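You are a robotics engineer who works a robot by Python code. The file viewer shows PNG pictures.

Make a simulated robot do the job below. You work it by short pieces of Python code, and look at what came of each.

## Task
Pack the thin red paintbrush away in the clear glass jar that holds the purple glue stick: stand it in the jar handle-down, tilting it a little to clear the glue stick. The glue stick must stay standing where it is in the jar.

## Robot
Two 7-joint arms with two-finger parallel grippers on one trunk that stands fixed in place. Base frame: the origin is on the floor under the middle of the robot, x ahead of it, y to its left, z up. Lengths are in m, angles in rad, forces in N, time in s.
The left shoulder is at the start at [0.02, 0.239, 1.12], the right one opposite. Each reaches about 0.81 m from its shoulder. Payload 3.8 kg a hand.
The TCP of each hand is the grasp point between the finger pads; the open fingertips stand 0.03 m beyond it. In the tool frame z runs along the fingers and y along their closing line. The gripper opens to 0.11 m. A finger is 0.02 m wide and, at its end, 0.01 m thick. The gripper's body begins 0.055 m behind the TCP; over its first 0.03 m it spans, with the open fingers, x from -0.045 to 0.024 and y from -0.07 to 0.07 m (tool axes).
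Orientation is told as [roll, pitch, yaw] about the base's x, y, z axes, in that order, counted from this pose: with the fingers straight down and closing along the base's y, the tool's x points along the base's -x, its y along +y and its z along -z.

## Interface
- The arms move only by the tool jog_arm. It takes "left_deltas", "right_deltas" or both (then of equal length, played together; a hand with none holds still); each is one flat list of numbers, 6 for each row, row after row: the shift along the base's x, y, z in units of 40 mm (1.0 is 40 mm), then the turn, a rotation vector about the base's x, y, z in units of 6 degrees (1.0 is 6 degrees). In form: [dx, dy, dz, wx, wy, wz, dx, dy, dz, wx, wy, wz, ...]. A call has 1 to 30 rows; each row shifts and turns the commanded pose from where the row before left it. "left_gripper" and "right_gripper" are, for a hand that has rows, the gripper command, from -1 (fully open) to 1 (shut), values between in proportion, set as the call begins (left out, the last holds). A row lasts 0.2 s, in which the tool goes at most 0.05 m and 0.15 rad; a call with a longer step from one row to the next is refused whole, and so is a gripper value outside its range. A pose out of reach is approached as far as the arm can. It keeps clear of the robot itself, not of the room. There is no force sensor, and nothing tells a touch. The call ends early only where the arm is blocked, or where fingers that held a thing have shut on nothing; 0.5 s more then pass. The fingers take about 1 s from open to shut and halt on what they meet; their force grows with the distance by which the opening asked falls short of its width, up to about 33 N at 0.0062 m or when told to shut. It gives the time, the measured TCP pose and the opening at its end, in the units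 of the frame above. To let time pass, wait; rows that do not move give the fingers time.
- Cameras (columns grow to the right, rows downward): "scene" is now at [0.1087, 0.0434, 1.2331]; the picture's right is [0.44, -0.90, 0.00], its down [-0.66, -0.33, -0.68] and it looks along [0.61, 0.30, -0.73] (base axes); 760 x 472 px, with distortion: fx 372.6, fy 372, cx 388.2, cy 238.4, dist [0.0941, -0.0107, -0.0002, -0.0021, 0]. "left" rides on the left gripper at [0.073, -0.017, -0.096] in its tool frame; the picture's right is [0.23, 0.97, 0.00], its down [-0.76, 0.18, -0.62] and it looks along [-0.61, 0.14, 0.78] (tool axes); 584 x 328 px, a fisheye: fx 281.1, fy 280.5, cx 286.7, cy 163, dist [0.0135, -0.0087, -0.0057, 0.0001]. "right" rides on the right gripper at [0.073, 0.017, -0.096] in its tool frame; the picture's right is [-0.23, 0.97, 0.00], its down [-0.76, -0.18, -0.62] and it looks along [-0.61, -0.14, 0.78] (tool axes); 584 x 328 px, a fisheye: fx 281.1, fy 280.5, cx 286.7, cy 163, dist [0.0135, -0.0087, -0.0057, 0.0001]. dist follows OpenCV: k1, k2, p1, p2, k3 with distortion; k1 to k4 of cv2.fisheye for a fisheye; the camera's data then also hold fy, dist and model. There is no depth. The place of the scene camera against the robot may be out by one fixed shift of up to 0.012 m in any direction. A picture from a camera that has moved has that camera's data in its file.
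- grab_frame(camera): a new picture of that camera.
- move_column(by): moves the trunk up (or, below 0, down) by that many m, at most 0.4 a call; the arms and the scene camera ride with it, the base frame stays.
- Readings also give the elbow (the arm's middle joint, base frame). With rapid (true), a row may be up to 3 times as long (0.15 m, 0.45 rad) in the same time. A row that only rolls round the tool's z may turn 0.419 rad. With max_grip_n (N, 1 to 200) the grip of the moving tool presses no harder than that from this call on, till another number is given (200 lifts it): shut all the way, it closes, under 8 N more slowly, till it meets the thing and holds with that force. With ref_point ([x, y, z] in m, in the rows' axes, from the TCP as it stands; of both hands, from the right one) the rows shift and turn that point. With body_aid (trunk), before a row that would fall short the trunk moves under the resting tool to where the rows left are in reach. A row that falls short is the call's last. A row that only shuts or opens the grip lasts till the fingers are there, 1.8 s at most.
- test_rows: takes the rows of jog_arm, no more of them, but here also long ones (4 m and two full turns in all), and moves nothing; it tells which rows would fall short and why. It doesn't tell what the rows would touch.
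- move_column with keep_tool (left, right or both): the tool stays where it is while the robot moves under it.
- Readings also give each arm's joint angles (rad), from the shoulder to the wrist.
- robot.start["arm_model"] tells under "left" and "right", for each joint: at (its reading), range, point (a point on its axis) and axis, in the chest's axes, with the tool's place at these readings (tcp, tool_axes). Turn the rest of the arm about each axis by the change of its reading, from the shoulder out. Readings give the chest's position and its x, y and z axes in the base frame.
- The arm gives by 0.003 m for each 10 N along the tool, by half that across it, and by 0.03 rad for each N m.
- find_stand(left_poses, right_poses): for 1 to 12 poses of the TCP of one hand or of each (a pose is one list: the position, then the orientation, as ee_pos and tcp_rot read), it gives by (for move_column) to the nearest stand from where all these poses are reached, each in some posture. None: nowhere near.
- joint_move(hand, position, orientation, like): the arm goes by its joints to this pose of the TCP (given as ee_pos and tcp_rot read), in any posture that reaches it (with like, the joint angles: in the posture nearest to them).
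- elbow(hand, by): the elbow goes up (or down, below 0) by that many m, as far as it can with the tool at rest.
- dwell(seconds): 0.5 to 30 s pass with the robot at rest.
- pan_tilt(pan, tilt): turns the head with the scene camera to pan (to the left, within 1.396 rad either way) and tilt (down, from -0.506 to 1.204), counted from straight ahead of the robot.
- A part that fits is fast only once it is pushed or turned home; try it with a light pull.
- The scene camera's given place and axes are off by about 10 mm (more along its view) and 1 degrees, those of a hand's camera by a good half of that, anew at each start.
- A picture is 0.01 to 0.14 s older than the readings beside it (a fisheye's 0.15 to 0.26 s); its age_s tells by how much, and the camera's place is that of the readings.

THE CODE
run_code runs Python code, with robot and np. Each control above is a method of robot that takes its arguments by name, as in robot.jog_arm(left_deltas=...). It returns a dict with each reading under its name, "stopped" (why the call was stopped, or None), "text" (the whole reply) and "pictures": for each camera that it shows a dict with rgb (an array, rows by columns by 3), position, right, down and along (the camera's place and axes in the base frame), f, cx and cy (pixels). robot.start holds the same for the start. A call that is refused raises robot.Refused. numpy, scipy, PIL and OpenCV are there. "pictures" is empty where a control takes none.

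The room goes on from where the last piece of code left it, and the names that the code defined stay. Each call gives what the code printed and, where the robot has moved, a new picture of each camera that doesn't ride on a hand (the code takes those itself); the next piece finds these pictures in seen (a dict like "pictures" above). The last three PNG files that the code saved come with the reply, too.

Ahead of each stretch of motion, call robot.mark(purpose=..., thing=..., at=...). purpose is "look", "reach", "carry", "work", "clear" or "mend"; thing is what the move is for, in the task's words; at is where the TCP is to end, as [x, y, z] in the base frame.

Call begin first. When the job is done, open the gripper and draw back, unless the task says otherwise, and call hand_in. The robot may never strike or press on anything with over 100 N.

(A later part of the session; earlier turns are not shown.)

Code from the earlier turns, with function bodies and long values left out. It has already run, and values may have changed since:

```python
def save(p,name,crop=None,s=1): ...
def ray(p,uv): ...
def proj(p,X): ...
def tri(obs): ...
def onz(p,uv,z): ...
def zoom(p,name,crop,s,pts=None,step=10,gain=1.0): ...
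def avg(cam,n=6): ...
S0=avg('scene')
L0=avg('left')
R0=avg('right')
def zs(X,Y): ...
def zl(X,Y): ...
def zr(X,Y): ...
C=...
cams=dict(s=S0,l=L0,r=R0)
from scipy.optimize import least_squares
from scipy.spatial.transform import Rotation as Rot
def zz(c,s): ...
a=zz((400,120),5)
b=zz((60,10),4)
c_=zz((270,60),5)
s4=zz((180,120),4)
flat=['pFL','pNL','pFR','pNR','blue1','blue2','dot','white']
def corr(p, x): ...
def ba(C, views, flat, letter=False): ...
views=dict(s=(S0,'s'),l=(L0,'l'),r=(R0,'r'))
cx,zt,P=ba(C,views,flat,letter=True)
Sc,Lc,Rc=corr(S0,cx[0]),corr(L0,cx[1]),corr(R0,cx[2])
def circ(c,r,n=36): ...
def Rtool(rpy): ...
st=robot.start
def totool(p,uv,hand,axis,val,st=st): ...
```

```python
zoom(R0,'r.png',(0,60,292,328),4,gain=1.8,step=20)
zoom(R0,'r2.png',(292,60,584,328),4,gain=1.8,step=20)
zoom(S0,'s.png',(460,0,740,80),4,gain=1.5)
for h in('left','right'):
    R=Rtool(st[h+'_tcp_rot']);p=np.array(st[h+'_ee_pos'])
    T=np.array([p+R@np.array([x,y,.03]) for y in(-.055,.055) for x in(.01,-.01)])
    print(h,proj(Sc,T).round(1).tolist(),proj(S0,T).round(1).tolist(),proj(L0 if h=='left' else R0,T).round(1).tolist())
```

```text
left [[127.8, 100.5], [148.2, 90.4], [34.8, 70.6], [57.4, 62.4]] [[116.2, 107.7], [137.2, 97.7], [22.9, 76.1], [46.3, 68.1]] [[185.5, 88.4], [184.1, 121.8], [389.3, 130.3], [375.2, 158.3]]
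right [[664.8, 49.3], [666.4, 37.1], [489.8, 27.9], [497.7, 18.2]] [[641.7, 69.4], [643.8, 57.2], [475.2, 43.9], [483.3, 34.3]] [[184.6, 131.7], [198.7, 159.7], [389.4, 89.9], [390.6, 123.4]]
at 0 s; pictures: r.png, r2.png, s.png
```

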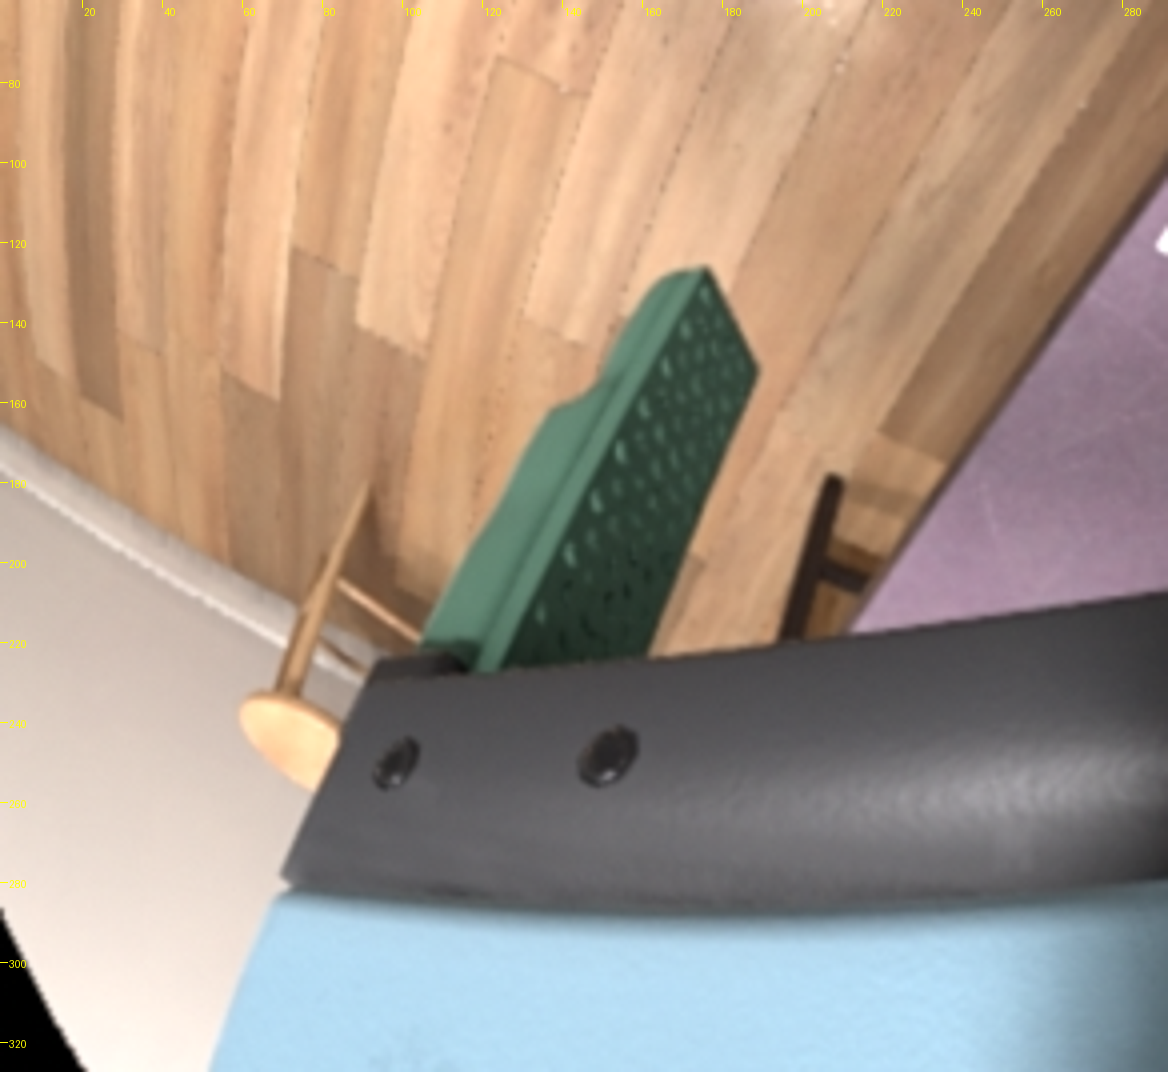

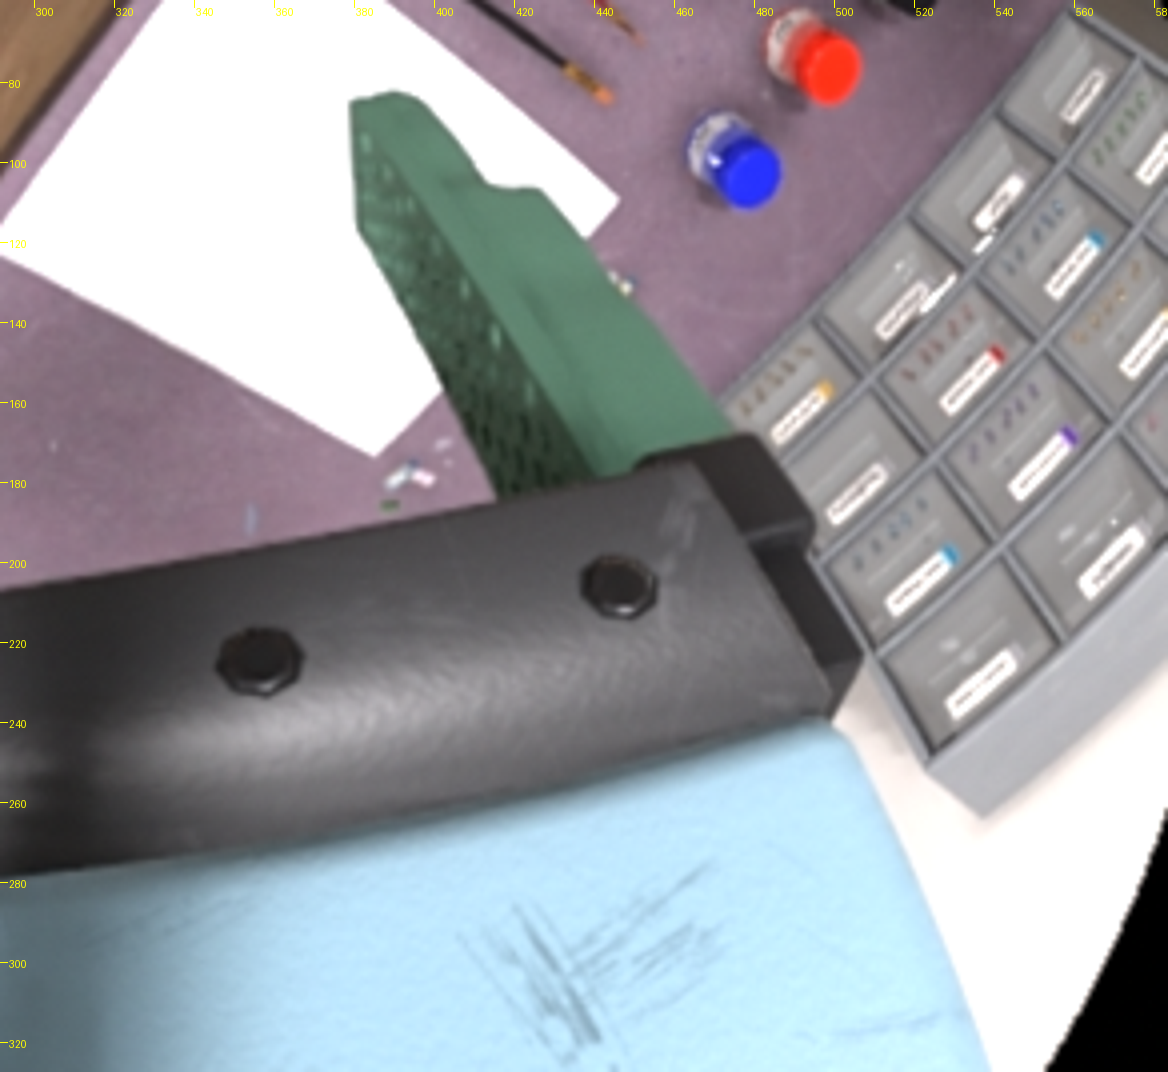

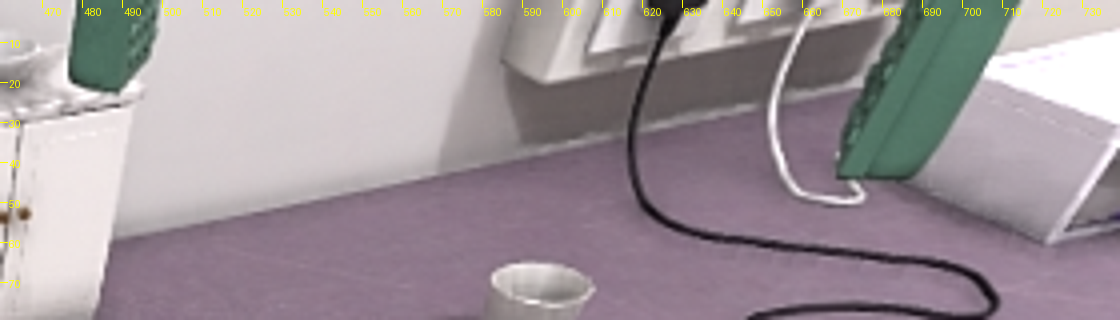

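```python
A_=zz((0,60),4);B_=zz((292,60),4);s6=zz((0,0),6);s7=zz((460,0),4)
# tips: (view, hand, state, sx, sy, uv, sigma)
TIPS=[('l','left',st,1,-1,A_(725,140),.6),('l','left',st,-1,-1,A_(720,273),.8),('l','left',st,1,1,B_(424,324),.6),('l','left',st,-1,1,B_(360,430),.6),
('r','right',st,1,-1,A_(707,265),.6),('r','right',st,-1,-1,A_(761,371),.6),('r','right',st,1,1,B_(349,101),.6),('r','right',st,-1,1,B_(357,232),.6),
('s','left',st,-1,1,s6(331,355),1.),('s','left',st,1,1,s6(205,402),1.5),('s','right',st,1,-1,s7(838,179),1.),('s','right',st,1,1,s7(120,91),1.2),('s','right',st,-1,1,s7(150,53),1.5)]
G={'sc1':dict(l=A_(378,750),r=A_(396,762)),'sc2':dict(l=A_(765,853),r=A_(608,756)),'sc3':dict(l=B_(521,932),r=B_(259,660)),'sc4':dict(l=B_(748,915),r=B_(618,586)),
'c1':dict(l=A_(312,595),r=A_(368,683)),'c2':dict(l=B_(780,820),r=B_(690,460)),'b1':dict(l=A_(167,860),r=A_(280,877)),'b2':dict(l=B_(864,1030),r=B_(833,695))}
G0=np.array([[.023,-.046,-.06],[.023,-.025,-.06],[.023,.025,-.06],[.023,.046,-.06],[.02,-.055,-.055],[.02,.055,-.055],[.02,-.055,-.075],[.02,.055,-.075]])
def w(stt,h,x): return np.array(stt[h+'_ee_pos'])+Rtool(stt[h+'_tcp_rot'])@np.array(x)
def ba2(C,views,flat,letter=True,P0=None):
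    keys=list(C); vn=list(views)
    X0=np.array([P0[k] if (P0 and k in P0) else tri([(views[c][0],uv) for c,uv in C[k].items()])[0] for k in keys])
    ci={'s':0,'l':1,'r':2}; nv=len(vn)
    def un(x): return x[:18].reshape(3,6),x[18],x[19:22],x[22:46].reshape(8,3),x[46:46+6*nv].reshape(nv,6),x[46+6*nv:].reshape(-1,3)
    def res(x):
        cx,zt,tp,Gp,dv,P=un(x)
        v0={n:corr(p,cx[ci[k]]) for n,(p,k) in views.items()}
        vs={n:corr(v0[n],dv[i]) for i,n in enumerate(vn)}
        r=[]
        for n in vn:
            idx=[i for i,k in enumerate(keys) if n in C[k]]
            if idx: r+=list(((proj(vs[n],P[idx])-np.array([C[keys[i]][n] for i in idx]))/0.4).ravel())
        for k,X in zip(keys,P):
            if k in flat: r.append((X[2]-zt)/0.0003)
        for v,h,stt,sx,sy,uv,sg in TIPS:
            r+=list((proj(v0[v],w(stt,h,[sx*tp[0],sy*(stt[h+'_opening']/2+tp[1]),tp[2]]))[0]-uv)/sg)
        for v,h in(('l','left'),('r','right')):
            r+=list(((proj(v0[v],[w(st,h,g) for g in Gp])-np.array([G[k][v] for k in G]))/1.0).ravel())
        for i,j in((0,3),(1,2),(4,5),(6,7)): r+=list((Gp[i]-Gp[j]*np.array([1,-1,1]))/0.0003)
        r+=list((tp-[.01,0,.03])/np.array([.001,.0007,.002]))
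        r+=list(cx[0]/np.array([.007,.007,.01,.012,.012,.012]))
        for i in(1,2): r+=list(cx[i]/np.array([.004,.004,.006,.008,.008,.008]))
        r+=list((dv/np.array([.0005]*3+[.0015]*3)).ravel())
        if letter:
            D=dict(zip(keys,P))
            for a_,b_,l in(('pFL','pNL',.2794),('pFR','pNR',.2794),('pFL','pFR',.2159),('pNL','pNR',.2159)): r.append((np.linalg.norm(D[a_]-D[b_])-l)/0.001)
        return np.array(r)
    s=least_squares(res,np.r_[np.zeros(18),0.755,.01,0,.03,G0.ravel(),np.zeros(6*nv),X0.ravel()],loss='soft_l1',x_scale=0.003,max_nfev=40)
    cov=np.linalg.inv(s.jac.T@s.jac)
    cx,zt,tp,Gp,dv,P=un(s.x)
    print('cost',s.cost,'zt',zt,np.sqrt(cov[18,18]),'tip',tp.round(4),'touch z',zt+tp[2],np.sqrt(cov[18,18]+cov[21,21]+2*cov[18,21])); print(cx.round(4))
    V={n:corr(corr(views[n][0],cx[ci[views[n][1]]]),dv[i]) for i,n in enumerate(vn)}
    return cx,zt,tp,Gp,dict(zip(keys,P)),V
for lt in (False,True):
    cx,zt,tp,Gp,P,V=ba2(C,views,flat,lt,P)
print(Gp.round(4))
for k in ('jarbot','jartop','gluetop','redend','redfer','redtip','blkfer'): print(k,P[k].round(4))
```

```text
cost 25.630621432766148 zt 0.7526093828147457 0.003073122078431633 tip [0.0096 0.0006 0.0294] touch z 0.7820473150480654 0.0024146172251647965
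[[-0.0041  0.0055  0.0054 -0.0118 -0.0187  0.0061]
 [-0.0008 -0.0037  0.007   0.0076 -0.001  -0.0064]
 [ 0.0035  0.004  -0.0027 -0.0002  0.0129 -0.0043]]
cost 26.121360468451634 zt 0.7521710342395818 0.0026701007506423425 tip [0.0096 0.0006 0.0294] touch z 0.7815893079747681 0.0018395597599240446
[[-0.004   0.0058  0.0055 -0.011  -0.0187  0.0059]
 [-0.0008 -0.0038  0.0069  0.0066 -0.0005 -0.0066]
 [ 0.0035  0.0039 -0.0027 -0.0013  0.013  -0.0041]]
[[ 0.0232 -0.0455 -0.0637]
 [ 0.0232 -0.025  -0.0639]
 [ 0.0232  0.0249 -0.0638]
 [ 0.0232  0.0455 -0.0637]
 [ 0.0228 -0.0544 -0.0554]
 [ 0.0228  0.0544 -0.0554]
 [ 0.0223 -0.055  -0.0736]
 [ 0.0223  0.055  -0.0737]]
jarbot [0.4838 0.4131 0.7529]
jartop [0.4838 0.413  0.8314]
gluetop [0.4763 0.4199 0.8507]
redend [0.4496 0.2578 0.7525]
redfer [0.5479 0.3607 0.7576]
redtip [0.5692 0.383  0.759 ]
blkfer [0.5779 0.3376 0.757 ]
at 0 s; pictures: none, as the robot has not moved
```

```python
Sc,Lc,Rc=V['s'],V['l'],V['r']
print('cab corner',tri([(Sc,(133,209)),(Lc,B_(428,82))]))
print('scale corner',tri([(Sc,(98,201)),(Lc,B_(590,115))]))
print('cup',tri([(Sc,s4(268,406)),(Lc,b(915,338))]))
print('drawer corner',tri([(Sc,s4(82,86)),(Rc,B_(1068,8))]))
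bd=P['redtip']-P['redend'];bd[2]=0;bd/=np.linalg.norm(bd); az=np.arctan2(bd[1],bd[0]); lf=np.array([-bd[1],bd[0],0]);Z=np.array([0,0,1.])
print('az',np.degrees(az))
for k in('jartop','gluetop','redfer','blkfer','blkend'): print(k,(P[k]-P['redend'])@bd,(P[k]-P['redend'])@lf)
def RT(rpy): return Rot.from_euler('xyz',rpy)
def seg(p0,r0,p1,r1):
    return list((np.array(p1)-p0)/.04)+list((r1*r0.inv()).as_rotvec()/np.radians(6))
g=P['redend']+0.122*bd; g[2]=0.783
p0=np.array(st['left_ee_pos']);r0=RT(st['left_tcp_rot']);rg=RT([0,0,az])
r2=RT([0,-np.radians(78),az]); 
def zt_(r): return r.apply([0,0,-1.])
J=P['jartop'].copy()
p2=J-0.012*lf+0.03*bd+Z*0.15-0.027*zt_(r2)
r3=RT([0,-np.radians(70),az]);p3=J-0.012*lf+0.035*bd+Z*0.04-0.027*zt_(r3)
print(zt_(r2),p2,p3)
rows=seg(p0,r0,g+Z*.1,rg)+seg(g+Z*.1,rg,g,rg)+seg(g,rg,g+Z*.08,rg)+seg(g+Z*.08,rg,p2,r2)+seg(p2,r2,p3,r3)
t=robot.test_rows(left_deltas=rows);print(t)
```

```text
cab corner (array([0.31541889, 0.60563468, 0.81428581]), [0.001257134767832977, 0.0012571347678330656])
scale corner (array([0.30928411, 0.68411732, 0.80356391]), [0.0024396022340411184, 0.0024396022340411245])
cup (array([0.39065564, 0.45959018, 0.78650585]), [0.0007450522255614794, 0.0007450522255613878])
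drawer corner (array([0.56970707, 0.7598083 , 0.74448303]), [0.0008533212945410775, 0.0008533212945412382])
az 46.30847858350109
jartop 0.13581627045418143 0.08239865184079866
gluetop 0.13563538784801604 0.09260447980917141
redfer 0.14222032522066583 -4.2079934302037214e-05
blkfer 0.1463223282450983 -0.03772418376125089
blkend 0.003498096389434565 -0.0494018504822211
[ 0.67568032  0.70726857 -0.20791169] [0.49498852 0.40727656 0.98701231] [0.49915962 0.41164266 0.88063324]
{'stopped': None, 'text': 'left hand would fall short: row 2, 3 (row 2: joint 1, 2 at its end (1 is at the shoulder); short by 0.077 m and 0.0 rad; another posture of the arm reaches the last pose; with body_aid the robot looks for a place from which the rows are in reach)', 'left hand would fall short': 'row 2, 3 (row 2: joint 1, 2 at its end (1 is at the shoulder); short by 0.077 m and 0.0 rad; another posture of the arm reaches the last pose; with body_aid the robot looks for a place from which the rows are in reach)', 'pictures': {}}
at 0 s; pictures: scene
```

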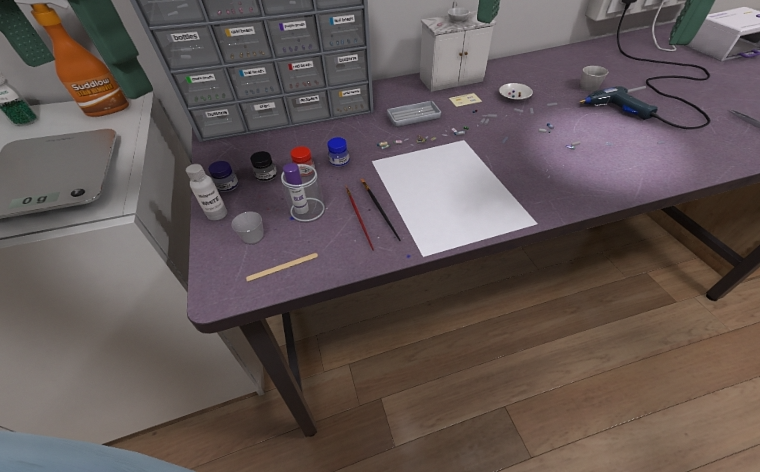

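```python
AM=st['arm_model']['left'];q0=np.array(AM['at']);rng=np.array(AM['range']);PT=np.array(AM['point']);AX=np.array(AM['axis']);AX/=np.linalg.norm(AX,axis=1)[:,None]
chest=np.array(st['chest position'])
def fk(q,ch=None):
    ch=chest if ch is None else ch
    R=np.eye(3);t=np.zeros(3);pts=[]
    for i in range(7):
        pts.append(R@PT[i]+t+ch)
        Ri=Rot.from_rotvec(AX[i]*(q[i]-q0[i])).as_matrix()
        t=t+R@(PT[i]-Ri@PT[i]);R=R@Ri
    return R@np.array(AM['tcp'])+t+ch,R@np.array(AM['tool_axes']).T,np.array(pts)
D=np.diag([-1.,1,-1])
def ik(p,r,qs,ch=None,wt=0.002):
    Rd=r.as_matrix()@D
    def f(q):
        pp,R,_=fk(q,ch); return np.r_[pp-p,0.3*Rot.from_matrix(R@Rd.T).as_rotvec(),wt*(q-qs)]
    s=least_squares(f,np.clip(qs,rng[:,0]+.021,rng[:,1]-.021),bounds=(rng[:,0]+.02,rng[:,1]-.02))
    return s.x,np.linalg.norm(s.fun[:6])
rs=np.random.RandomState(0)
for nm,p,r in(('pre',g+Z*.12,rg),('g',g,rg),('p2',p2,r2),('p3',p3,r3)):
    print(nm);out=[]
    for i in range(14):
        q,e=ik(p,r,rs.uniform(rng[:,0],rng[:,1]))
        if e<.002: out.append(q)
    for q in sorted(out,key=lambda q:q[1]): print(q.round(2),fk(q)[2][3].round(2),np.min(np.minimum(q-rng[:,0],rng[:,1]-q)).round(2))
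```

```text
pre
[ 1.28 -0.38  1.17  1.32 -1.23 -1.77 -0.04] [0.32 0.14 1.04] 0.02
[ 1.16 -0.32  0.95  1.32 -1.04 -1.9   0.02] [0.31 0.16 1.01] 0.08
[ 1.08 -0.25  0.79  1.32 -0.89 -1.99  0.09] [0.31 0.18 0.99] 0.02
[ 0.98  0.61 -0.56  1.32  0.89 -1.99  1.12] [0.26 0.41 0.99] 0.02
[ 0.98  0.61 -0.56  1.32  0.89 -1.99  1.12] [0.26 0.41 0.99] 0.02
[ 0.98  0.61 -0.56  1.32 -2.25  1.99 -2.02] [0.26 0.41 0.99] 0.02
[ 0.98  0.61 -0.56  1.32 -2.25  1.99 -2.02] [0.26 0.41 0.99] 0.02
[ 1.78  0.8  -2.01  1.32 -1.35  1.33 -1.87] [0.26 0.45 1.16] 0.56
[ 1.45  0.83 -1.46  1.32  1.49 -1.57  1.29] [0.26 0.46 1.1 ] 0.44
g
[ 0.92 -0.24  0.86  1.19  2.35  1.74 -2.98] [0.28 0.18 0.94] 0.02
[ 0.81 -0.12  0.58  1.19 -0.51 -1.84  0.3 ] [0.27 0.22 0.92] 0.16
[ 0.71  0.27 -0.05  1.19  0.25 -1.9   0.75] [0.24 0.32 0.9 ] 0.11
[ 0.73  0.42 -0.3   1.19  0.53 -1.84  0.91] [0.24 0.36 0.92] 0.17
[ 1.76  0.57 -2.55  1.19 -0.98  0.87 -2.01] [0.3  0.4  1.15] 0.02
[ 1.76  0.57 -2.55  1.19  2.16 -0.87  1.13] [0.3  0.4  1.15] 0.02
[ 1.49  0.74 -1.94  1.19 -1.46  1.15 -1.89] [0.27 0.44 1.09] 0.62
p2
[ 0.42 -0.38  0.4   2.09 -0.79 -0.9   0.11] [0.17 0.13 0.86] 0.02
[ 0.34  0.44 -0.19  2.1  -0.59 -1.5   0.83] [0.14 0.37 0.85] 0.42
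[ 0.47  0.76 -0.49  2.1  -0.4  -1.68  1.15] [0.15 0.45 0.92] 0.33
[ 0.57  0.86 -0.64  2.09 -0.32 -1.72  1.27] [0.16 0.47 0.95] 0.28
[ 0.6   0.89 -0.69  2.1   2.84  1.74 -1.83] [0.16 0.48 0.96] 0.02
[ 1.94  0.94 -2.36  2.1  -2.84  1.74 -0.98] [0.22 0.49 1.18] 0.02
[ 1.94  0.94 -2.36  2.1  -2.84  1.74 -0.98] [0.22 0.49 1.18] 0.02
[ 1.19  1.08 -1.43  2.09 -0.02 -1.8   1.71] [0.19 0.51 1.06] 0.21
p3
[ 0.32 -0.38  0.47  1.94 -0.77 -0.81  0.23] [0.14 0.13 0.84] 0.02
[ 0.32 -0.38  0.47  1.94 -0.77 -0.81  0.23] [0.14 0.13 0.84] 0.02
[ 0.24 -0.18  0.28  1.94  2.38  0.97 -2.7 ] [0.12 0.19 0.82] 0.22
[ 0.21 -0.06  0.19  1.94 -0.74 -1.06  0.55] [0.11 0.22 0.81] 0.34
[ 0.19  0.04  0.11  1.94  2.42  1.14 -2.5 ] [0.11 0.25 0.81] 0.44
[ 0.24  0.52 -0.28  1.94  2.62  1.44 -2.06] [0.11 0.39 0.85] 0.24
[ 0.42  0.81 -0.65  1.94  2.82  1.58 -1.74] [0.14 0.46 0.92] 0.04
[ 1.15  1.03 -1.62  1.94  0.04 -1.66  1.92] [0.19 0.5  1.04] 0.35
at 0 s; pictures: none, as the robot has not moved
```

```python
roll=np.radians(2.0)
rg=RT([roll,0,az]); print('tool z',zt_(rg)@lf)
pre=g-0.16*zt_(rg)
qpre,e=ik(pre,rg,np.array([1.4,.83,-1.35,1.35,1.45,-1.65,1.25]));print(qpre,e,pre)
for s in np.linspace(0,1,11):
    p,R,pts=fk(q0+(qpre-q0)*s);print(p.round(3),R[:,2].round(2),pts[3].round(2))
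```

```text
tool z 0.03489949670250096
[ 1.46393544  0.78811077 -1.34917101  1.27994148  1.44632334 -1.72169416
  1.28363399] 3.1342616600107942e-06 [0.53790536 0.34220371 0.94290253]
[0.288 0.436 1.098] [ 0.  0. -1.] [0.04 0.56 1.17]
[0.303 0.452 1.074] [ 0.01 -0.1  -1.  ] [0.05 0.56 1.14]
[0.322 0.46  1.047] [ 0.02 -0.18 -0.98] [0.05 0.56 1.11]
[0.344 0.46  1.018] [ 0.01 -0.25 -0.97] [0.07 0.56 1.09]
[0.37  0.45  0.991] [ 0.   -0.3  -0.95] [0.09 0.55 1.07]
[0.398 0.434 0.968] [-0.02 -0.32 -0.95] [0.12 0.54 1.05]
[0.427 0.413 0.949] [-0.04 -0.31 -0.95] [0.15 0.52 1.05]
[0.456 0.39  0.936] [-0.06 -0.28 -0.96] [0.18 0.51 1.05]
[0.484 0.369 0.93 ] [-0.07 -0.21 -0.98] [0.21 0.49 1.06]
[0.511 0.352 0.932] [-0.06 -0.11 -0.99] [0.24 0.47 1.08]
[0.538 0.342 0.943] [-0.03  0.02 -1.  ] [0.27 0.45 1.1 ]
at 0 s; pictures: none, as the robot has not moved
```

```python
pre=g-0.18*zt_(rg)
qpre,e=ik(pre,rg,qpre)
robot.mark(purpose='reach',thing='thin red paintbrush',at=[float(v) for v in g])
s1=robot.joint_move(hand='left',position=pre.tolist(),orientation=[float(roll),0.,float(az)],like=qpre.tolist())
print(s1['text'])
L1=avg('left');S1=avg('scene')
print({k:v for k,v in L1.items() if k!='rgb'},S1['position'])
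zoom(L1,'l.png',(0,0,584,328),2,gain=1.3,step=20,pts=proj(corr(L1,cx[1]),list(P.values())))
zoom(L1,'l2.png',(170,0,450,200),4,gain=1.4)
```

```text
t: 3.4
left_ee_pos: [0.5377, 0.3425, 0.9613]
left_tcp_rot: [0.039, -0.001, 0.811]
left_opening: 0.1102
left_joint angles: [1.47, 0.778, -1.288, 1.276, 1.426, -1.787, 1.283]
left_elbow: [0.2701, 0.4437, 1.1026]
right_ee_pos: [0.4161, 0.0632, 1.1524]
right_tcp_rot: [0.002, -0.002, -0.002]
right_opening: 0.1098
right_joint angles: [1.909, -0.033, -1.307, 1.199, -1.33, 1.918, -1.822]
right_elbow: [0.3211, -0.2017, 1.2338]
trunk travel left (down, up): [-0.217, 0.353]
chest position: [-0.0008, 0.0003, 1.1212]
chest axes: [[1.0, 0.0, 0.0001], [0.0, 1.0, 0.0], [-0.0001, 0.0, 1.0]]
head pan, tilt: [0.459, 0.824]
{'position': array([0.5039, 0.2736, 1.0592]), 'right': array([-0.8619,  0.5057,  0.0366]), 'down': array([0.4128, 0.6579, 0.6299]), 'along': array([ 0.2944,  0.558 , -0.7758]), 'f': 281.1, 'cx': 286.7, 'cy': 163.0, 'fy': 280.5, 'dist': array([ 0.0135, -0.0087, -0.0057,  0.0001]), 'model': 'fisheye', 'age_s': 0.199} [0.1086 0.0434 1.233 ]
at 3 s; pictures: scene, l.png, l2.png
```

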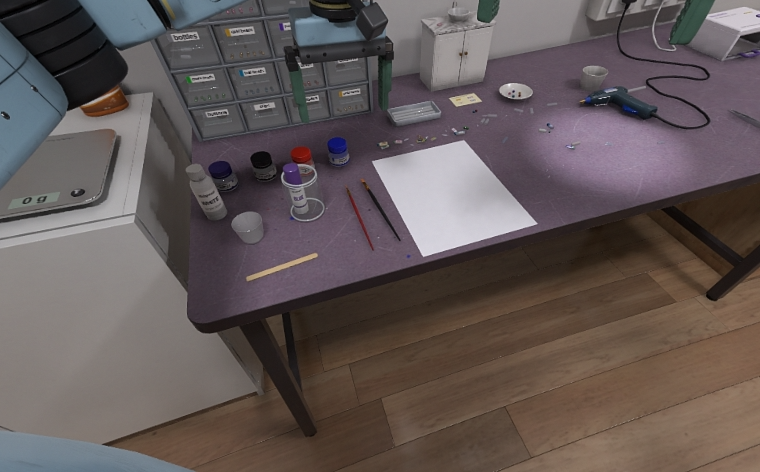

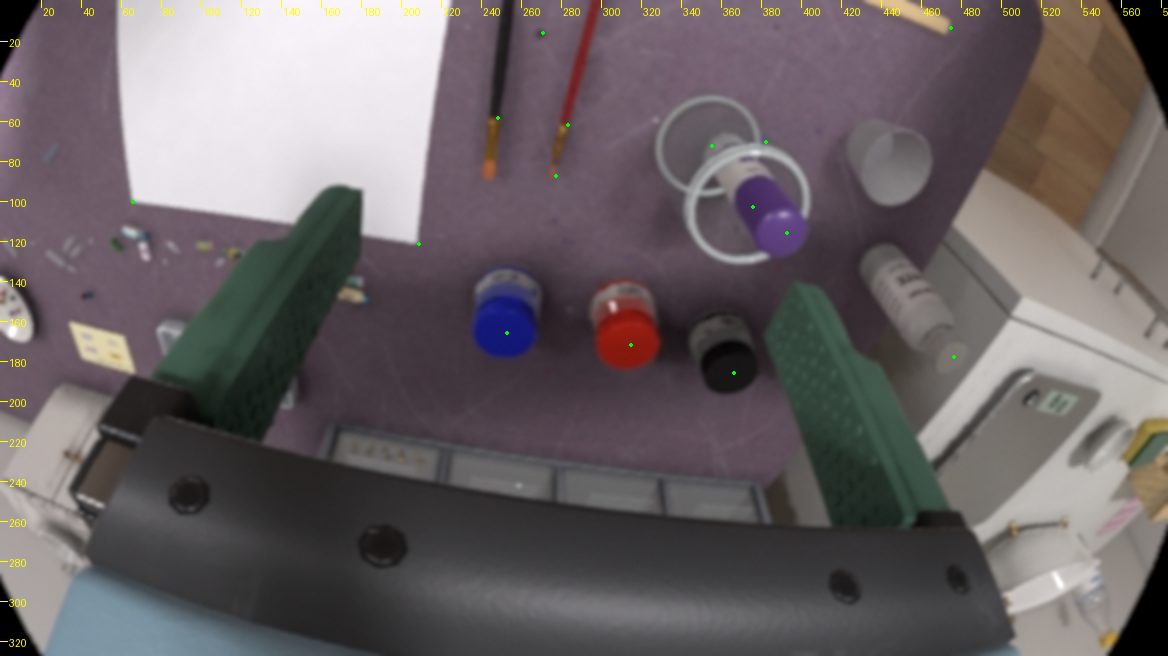

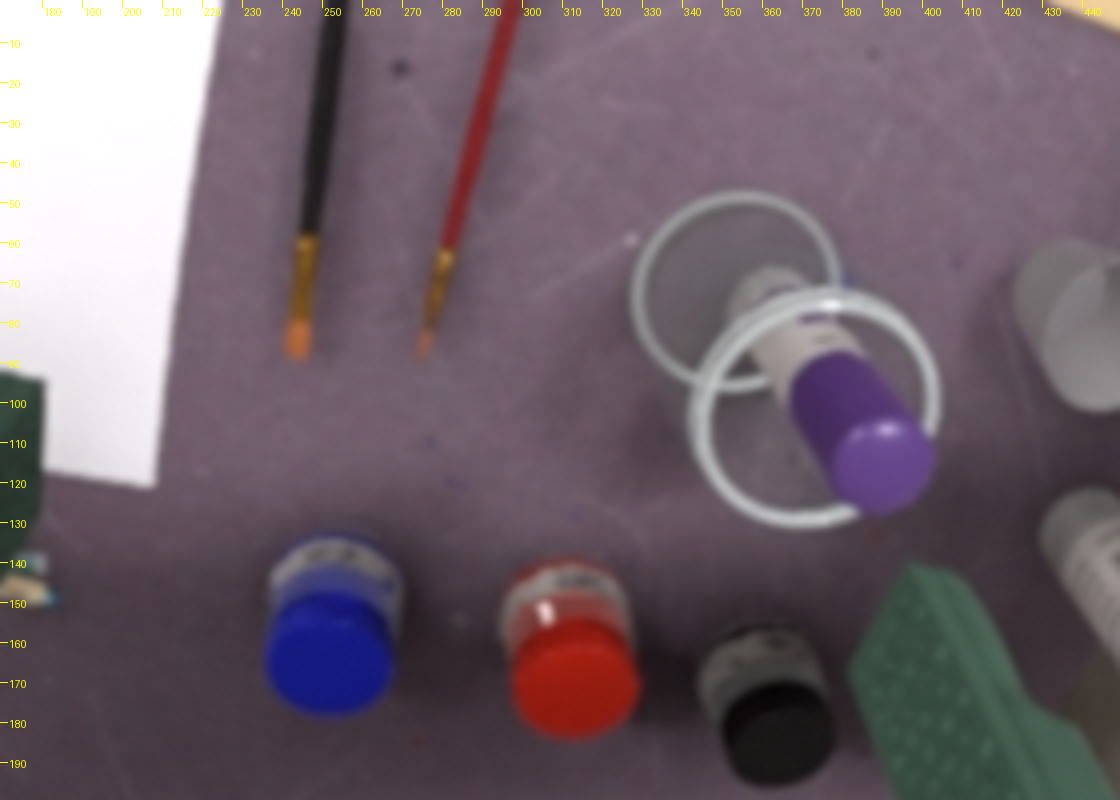

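```python
z1=zz((170,0),4);z2=zz((0,0),2)
for k,uv in dict(pFL=z1(156,489),dot=z1(400,68),bluelid=z1(330,660),redlid=z1(576,687),blklid=z1(778,735),gluetop=z1(884,465),redfer=z1(446,249),redtip=z1(421,364),blkfer=z1(309,234),jarbot=z1(736,292),jartop=z1(817,408),pFR=z2(132,202)).items(): C[k]['l1']=uv
views['l1']=(L1,'l')
cx,zt,tp,Gp,P,V=ba2(C,views,flat,True,P)
for k in ('jarbot','jartop','gluetop','redend','redfer','redtip','blkfer'): print(k,P[k].round(4))
T=[w(s1,'left',[x*tp[0],y*(.055+tp[1]),tp[2]]) for x in(1,-1) for y in(1,-1)]
zoom(S1,'s.png',(270,0,420,135),7,gain=1.5,pts=proj(corr(S1,cx[0]),T+[w(s1,'left',x) for x in Gp]))
```

```text
cost 40.01592841529526 zt 0.7503283296970183 0.002342079062244935 tip [0.0096 0.0006 0.0295] touch z 0.7798668951839949 0.0014315929830618836
[[-0.0042  0.0055  0.0054 -0.0122 -0.0183  0.0061]
 [-0.0009 -0.0039  0.0071  0.0065  0.0004 -0.0058]
 [ 0.0037  0.0038 -0.0026 -0.0015  0.0113 -0.0038]]
jarbot [0.485  0.4135 0.7508]
jartop [0.4846 0.4127 0.8296]
gluetop [0.4774 0.4203 0.8491]
redend [0.4504 0.2577 0.7507]
redfer [0.55   0.3606 0.7545]
redtip [0.5735 0.3858 0.754 ]
blkfer [0.5793 0.3373 0.7548]
at 3 s; pictures: s.png
```

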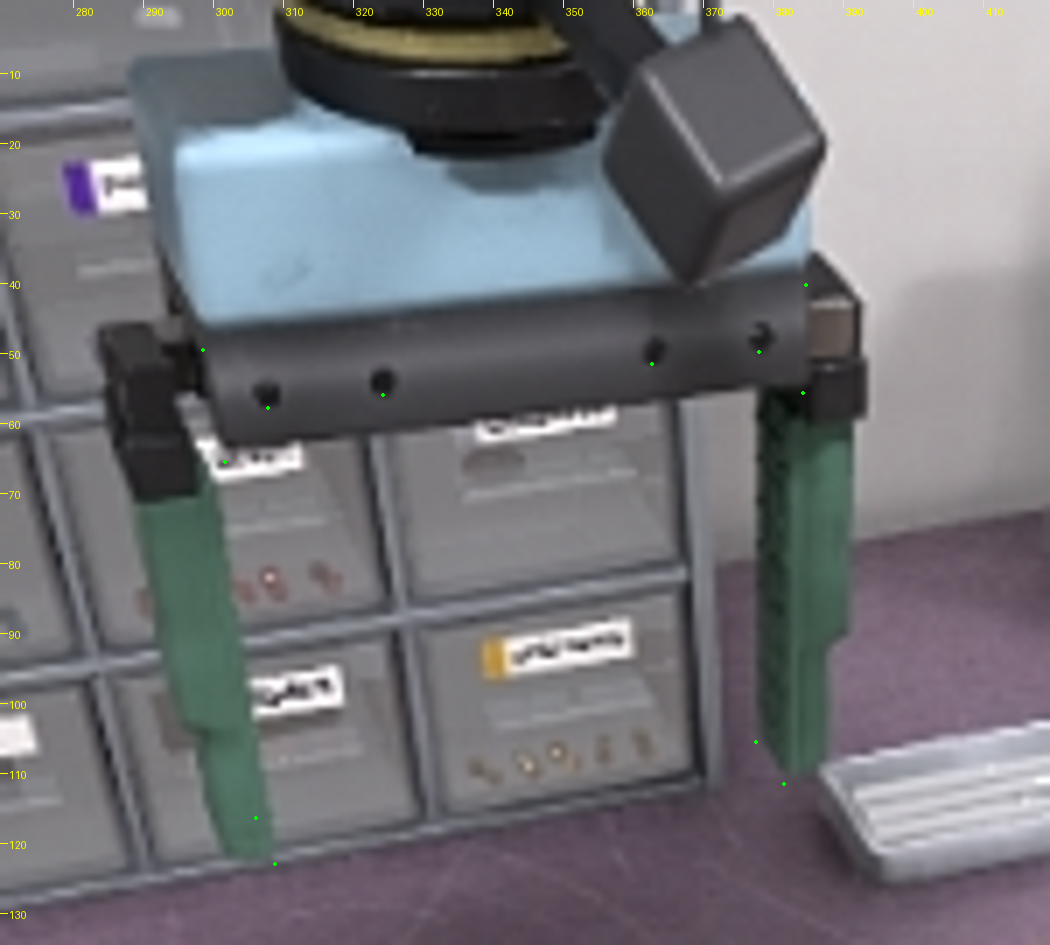

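```python
def path(keys,n,ease=True):
    # keys: list of (pos,rot); Bezier for the position, slerp for the rotation
    ps=np.array([k[0] for k in keys]);ra,rb=keys[0][1],keys[-1][1];rv=(rb*ra.inv()).as_rotvec();out=[]
    for i in range(n+1):
        s=i/n; s=(0.5*s+0.5*(3*s*s-2*s**3)) if ease else s
        q=ps.copy()
        while len(q)>1:q=q[:-1]*(1-s)+q[1:]*s
        out.append((q[0],Rot.from_rotvec(rv*s)*ra))
    return out
def rowsof(pp): 
    return [float(v) for (a,ra),(b,rb) in zip(pp[:-1],pp[1:]) for v in seg(a,ra,b,rb)]
def grip(o): return 1-2*o/0.11
bd=P['redfer']-P['redend'];bd[2]=0;bd/=np.linalg.norm(bd); az=np.arctan2(bd[1],bd[0]); lf=np.array([-bd[1],bd[0],0]);print(np.degrees(az))
cmd=(pre,rg)
rg=RT([roll,0,az])
gp=P['redfer']-0.019*bd; gp[2]=zt+0.001
g=gp-0.0297*zt_(rg);print(g)
mid=g-0.035*zt_(rg)
robot.mark(purpose='reach',thing='thin red paintbrush',at=g.tolist())
s2=robot.jog_arm(left_deltas=rowsof(path([cmd,(mid,rg)],9)),left_gripper=grip(0.026));cmd=(mid,rg)
print(mid,s2['text'])
L2=avg('left');S2=avg('scene');R2=avg('right')
zoom(L2,'l.png',(0,0,584,328),2,gain=1.3,step=20,pts=proj(corr(L2,cx[1]),list(P.values())+[gp]))
zoom(S2,'s.png',(260,90,420,260),6,gain=1.4)
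zoom(R2,'r.png',(360,0,584,170),5,gain=1.4)
```

```text
45.938680160381544
[0.53756213 0.34626703 0.78101024]
[0.53843988 0.34541758 0.81598892] t: 5.7
left_ee_pos: [0.5383, 0.3457, 0.8164]
left_tcp_rot: [0.035, -0.003, 0.803]
left_opening: 0.0258
left_joint angles: [1.237, 0.752, -1.354, 1.201, 1.337, -1.504, 1.237]
left_elbow: [0.2628, 0.4385, 1.043]
right_ee_pos: [0.4162, 0.063, 1.1523]
right_tcp_rot: [0.002, -0.002, -0.002]
right_opening: 0.1098
right_joint angles: [1.909, -0.033, -1.307, 1.199, -1.33, 1.918, -1.822]
right_elbow: [0.3211, -0.2017, 1.2338]
left joints allow a turn about the tool's z of: [4.189, -1.745]
trunk travel left (down, up): [-0.217, 0.353]
chest position: [-0.0008, 0.0003, 1.1211]
chest axes: [[1.0, 0.0, 0.0], [0.0, 1.0, 0.0], [0.0, 0.0, 1.0]]
head pan, tilt: [0.459, 0.824]
at 6 s; pictures: scene, l.png, s.png, r.png
```

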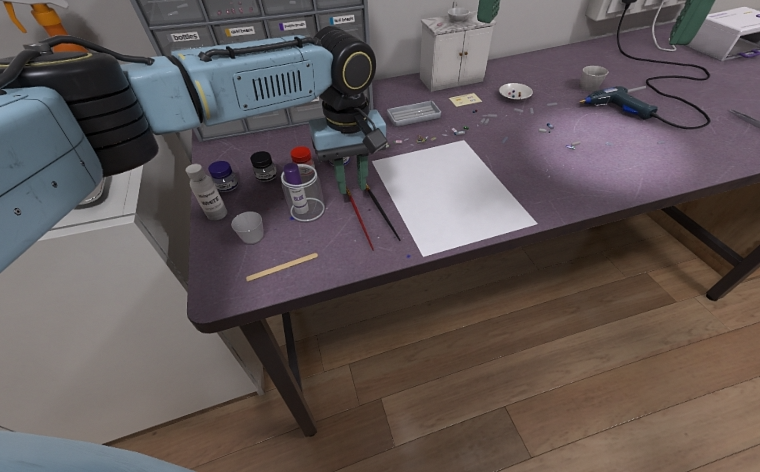

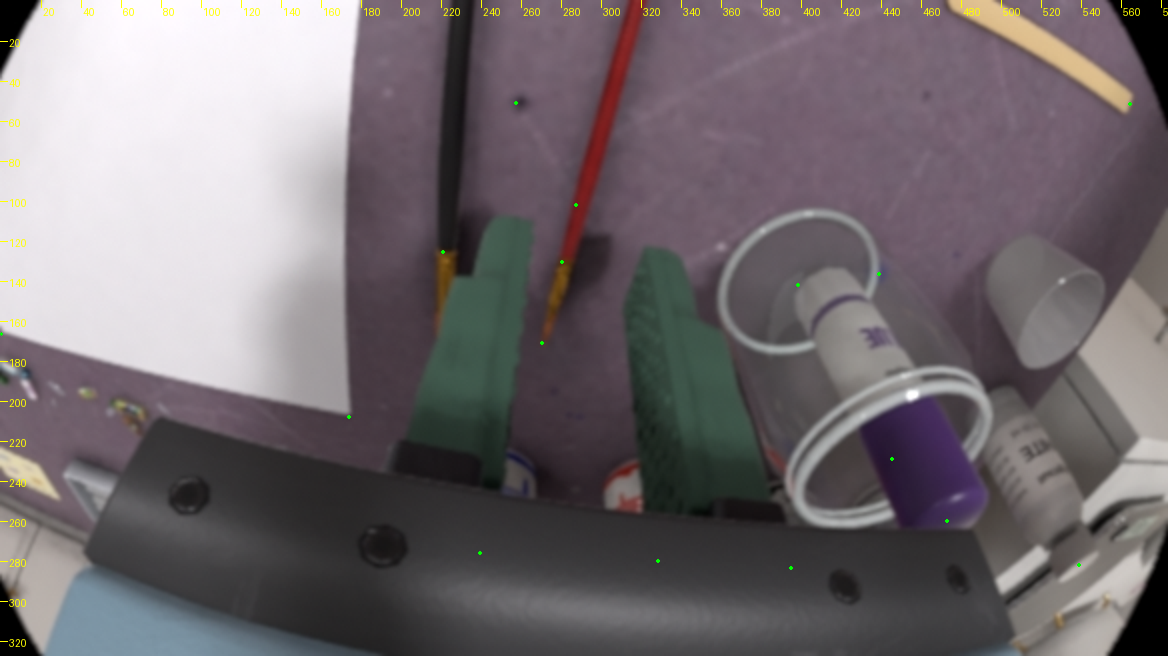

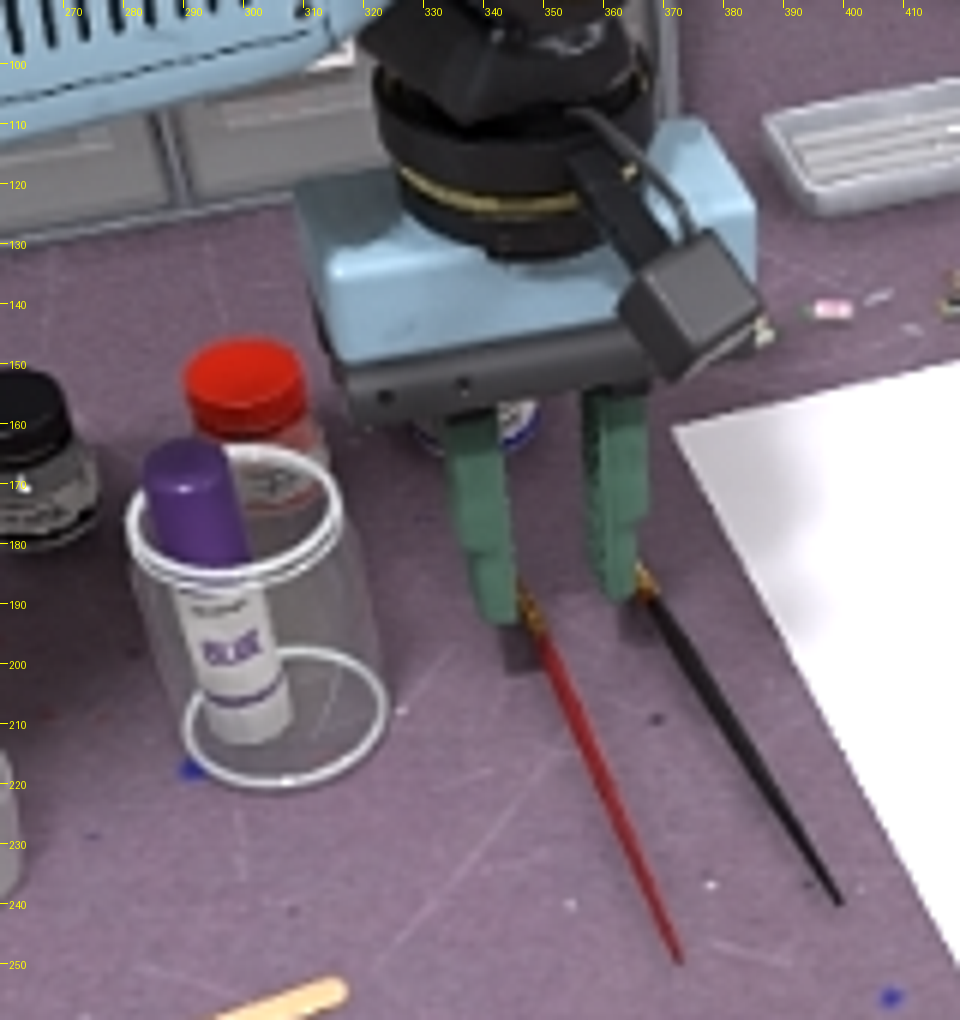

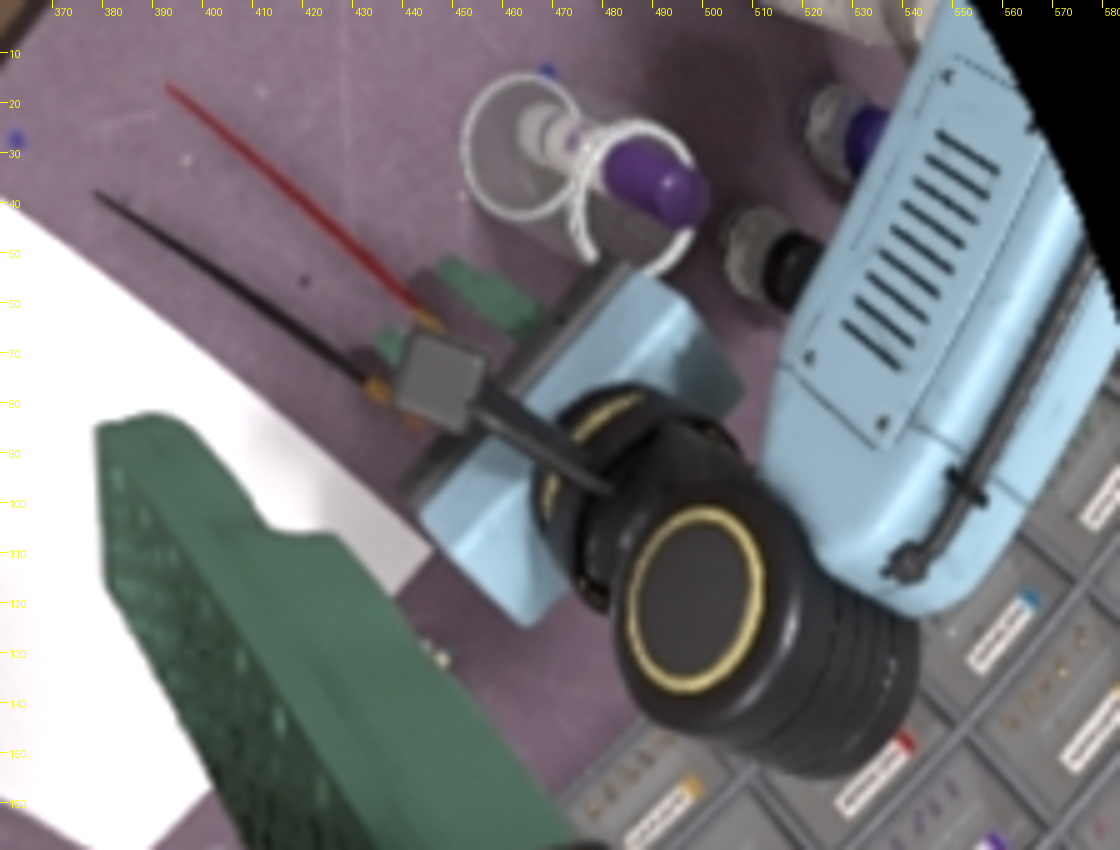

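```python
zoom(L2,'l.png',(160,30,360,220),5,gain=1.4)
zoom(L2,'l2.png',(345,90,510,275),6,gain=1.4)
```

```text
at 6 s; pictures: l.png, l2.png
```

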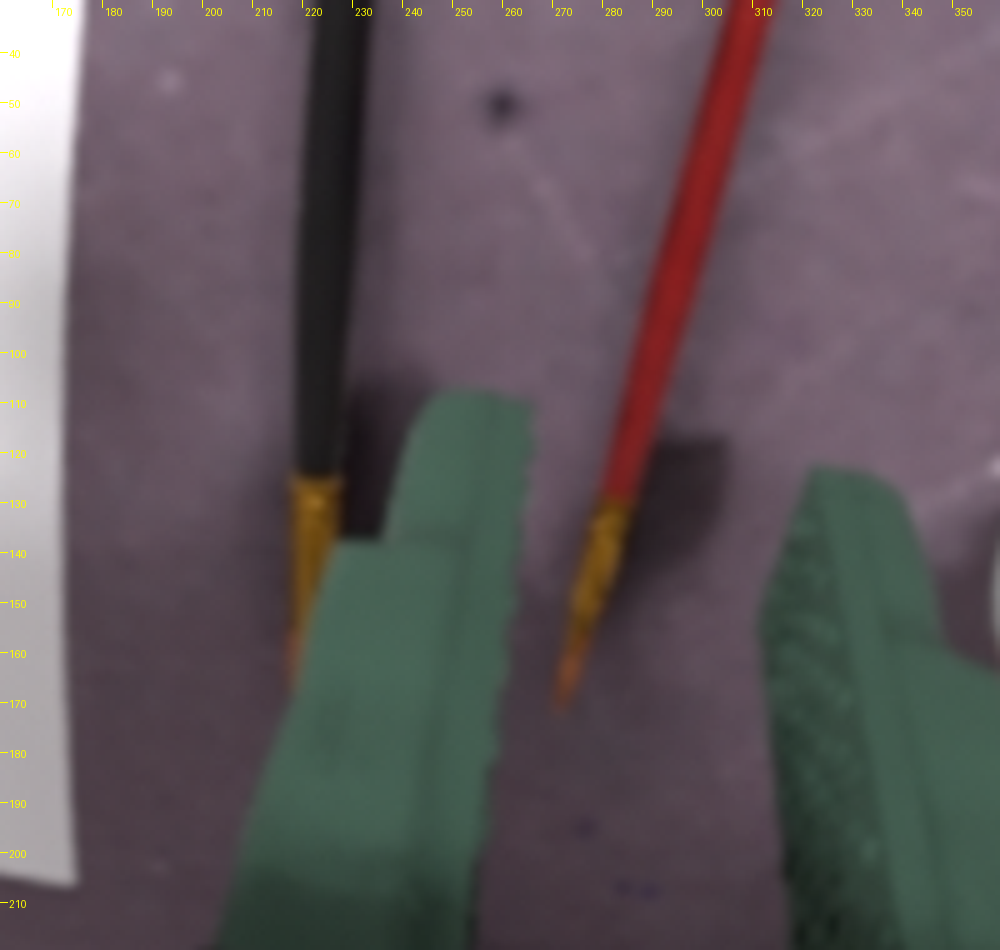

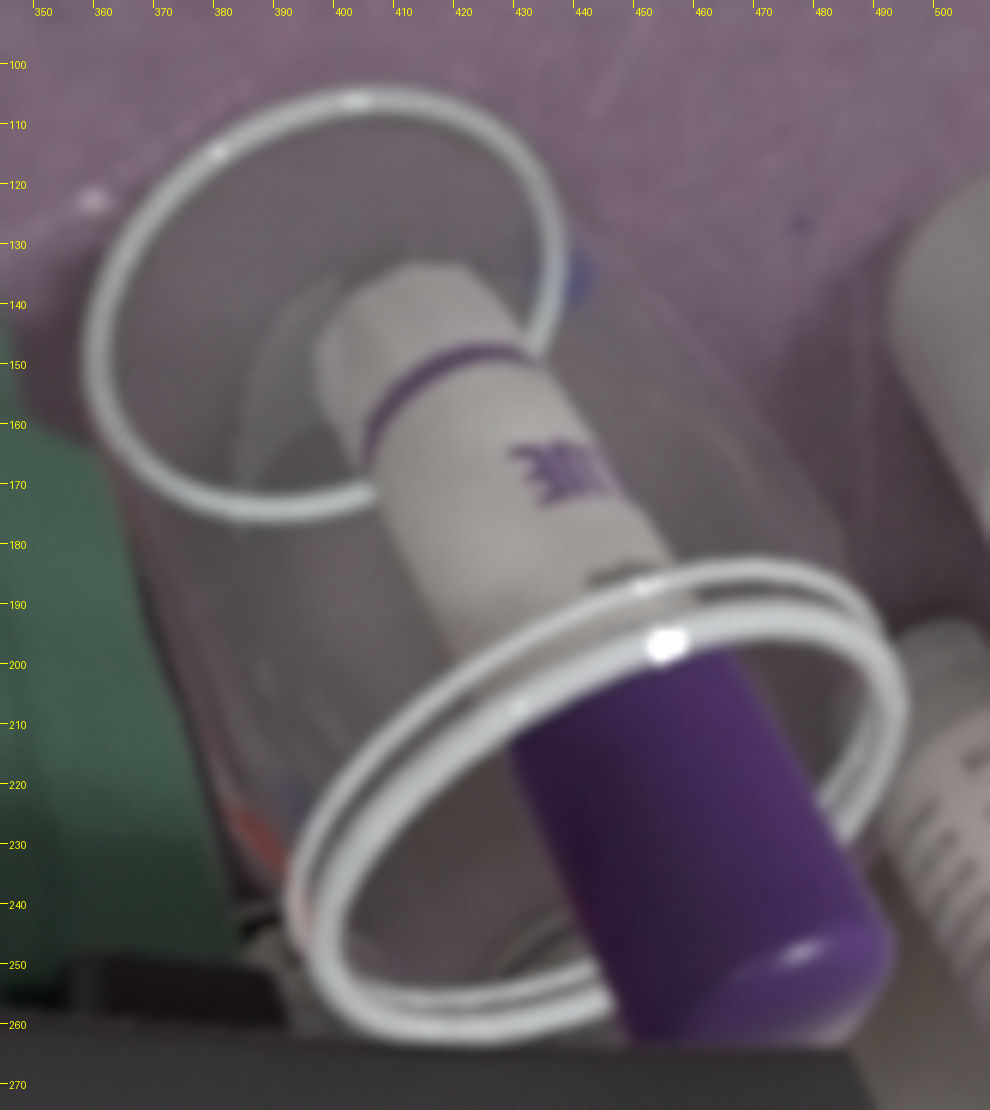

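```python
z3=zz((160,30),5);z4=zz((345,90),6);z5=zz((260,90),6);z6=zz((270,0),7);z7=zz((360,0),5)
for k,uv in dict(pFL=z3(79,888),dot=z3(502,105),redfer=z3(616,502),redtip=z3(558,718),blkfer=z3(317,478),blue2=z4(568,276)).items(): C[k]['l2']=uv
C['w2']=dict(s=zs(398,549),l1=z1(631,240),l2=z4(94,201),r=zr(675,236)); 
C['d2']=dict(s=zs(271,783),l1=z1(874,53),l2=z2(927,95))
flat+=['w2','d2']
C['redtip'].pop('l');C['redtip'].pop('s');C['redtip'].pop('r')
views['l2']=(L2,'l')
TIPS+=[('l2','left',s2,1,-1,z3(533,399),.6),('l2','left',s2,1,1,z3(809,464),.6),('l2','left',s2,-1,1,z3(758,615),1.),
('s','left',s2,1,1,z5(518,625),.6),('s','left',s2,1,-1,z5(608,603),.6),('s','left',s1,1,1,z6(274,860),.6),('s','left',s1,1,-1,z6(782,775),.6),('r','left',s2,1,1,z7(434,270),1.)]
cx,zt,tp,Gp,P,V=ba2(C,views,flat,True,P)
for k in ('jarbot','jartop','gluetop','redend','redfer','redtip','blkfer'): print(k,P[k].round(4))
def fitc(obs,x0):
    f=lambda x:[np.linalg.norm(onz(V[v],uv,x[2])[:2]-x[:2])-x[3] for v,uv in obs]
    s=least_squares(f,x0);return s.x,np.std(s.fun)
top=[('l2',z4(*u)) for u in((667,645),(520,707),(770,620),(860,640),(893,715),(400,810),(330,930),(370,1015),(470,1030),(590,1005))]+[('l1',z1(*u)) for u in((830,303),(933,395),(805,521),(703,420),(740,335),(735,493),(900,328))]+[('l',zl(*u)) for u in((652,430),(861,440),(762,523))]+[('s',zs(*u)) for u in((84,330),(323,303),(190,389),(225,244))]
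bot=[('l2',z4(*u)) for u in((356,101),(219,152),(96,360),(270,510),(556,250),(490,133),(140,465))]+[('l1',z1(*u)) for u in((745,195),(637,297),(835,270),(735,386))]
JT,e=fitc(top,[.485,.413,.83,.028]);print(JT,e)
JB,e=fitc(bot,[.485,.413,.752,.028]);print(JB,e)
# brush centre line and width
im=L2['rgb'];red=im[...,0]-im[...,2]
for v in(5,25,45,65,85,105,120):
    row=red[v,270:335];m=row>row.max()/2+np.median(row)/2;u=np.where(m)[0]+270
    a1,a2=onz(V['l2'],(u.min()-.5,v),zt+.003),onz(V['l2'],(u.max()+.5,v),zt+.003)
    print(v,round(((a1+a2)/2-gp)@bd,4),round(((a1+a2)/2-gp)@lf,4),round(abs((a2-a1)@lf),4))
```

```text
cost 47.19383488957593 zt 0.7499088156365722 0.002122111132539402 tip [0.0097 0.0008 0.0295] touch z 0.7793959335136078 0.000979847974342855
[[-0.0047  0.0055  0.0049 -0.0128 -0.0174  0.0071]
 [-0.0013 -0.0036  0.0067  0.0069  0.0012 -0.0053]
 [ 0.0041  0.0043 -0.0032  0.0002  0.0096 -0.004 ]]
jarbot [0.4845 0.4136 0.7507]
jartop [0.4843 0.4128 0.8296]
gluetop [0.4771 0.4205 0.8491]
redend [0.4498 0.2579 0.7505]
redfer [0.5493 0.3608 0.7545]
redtip [0.5736 0.3858 0.7566]
blkfer [0.5789 0.3376 0.7548]
[0.4842118  0.41320686 0.83162455 0.02767477] 0.0004506579115853078
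[0.48443134 0.41390482 0.75233775 0.02958978] 0.00019236279543119925
5 -0.06 0.001 0.004
25 -0.0485 0.0008 0.0041
45 -0.0369 0.0009 0.0048
65 -0.0247 0.0007 0.0049
85 -0.012 0.001 0.0051
105 0.0014 0.001 0.0047
120 0.0121 0.0011 0.0049
at 6 s; pictures: none, as the robot has not moved
```

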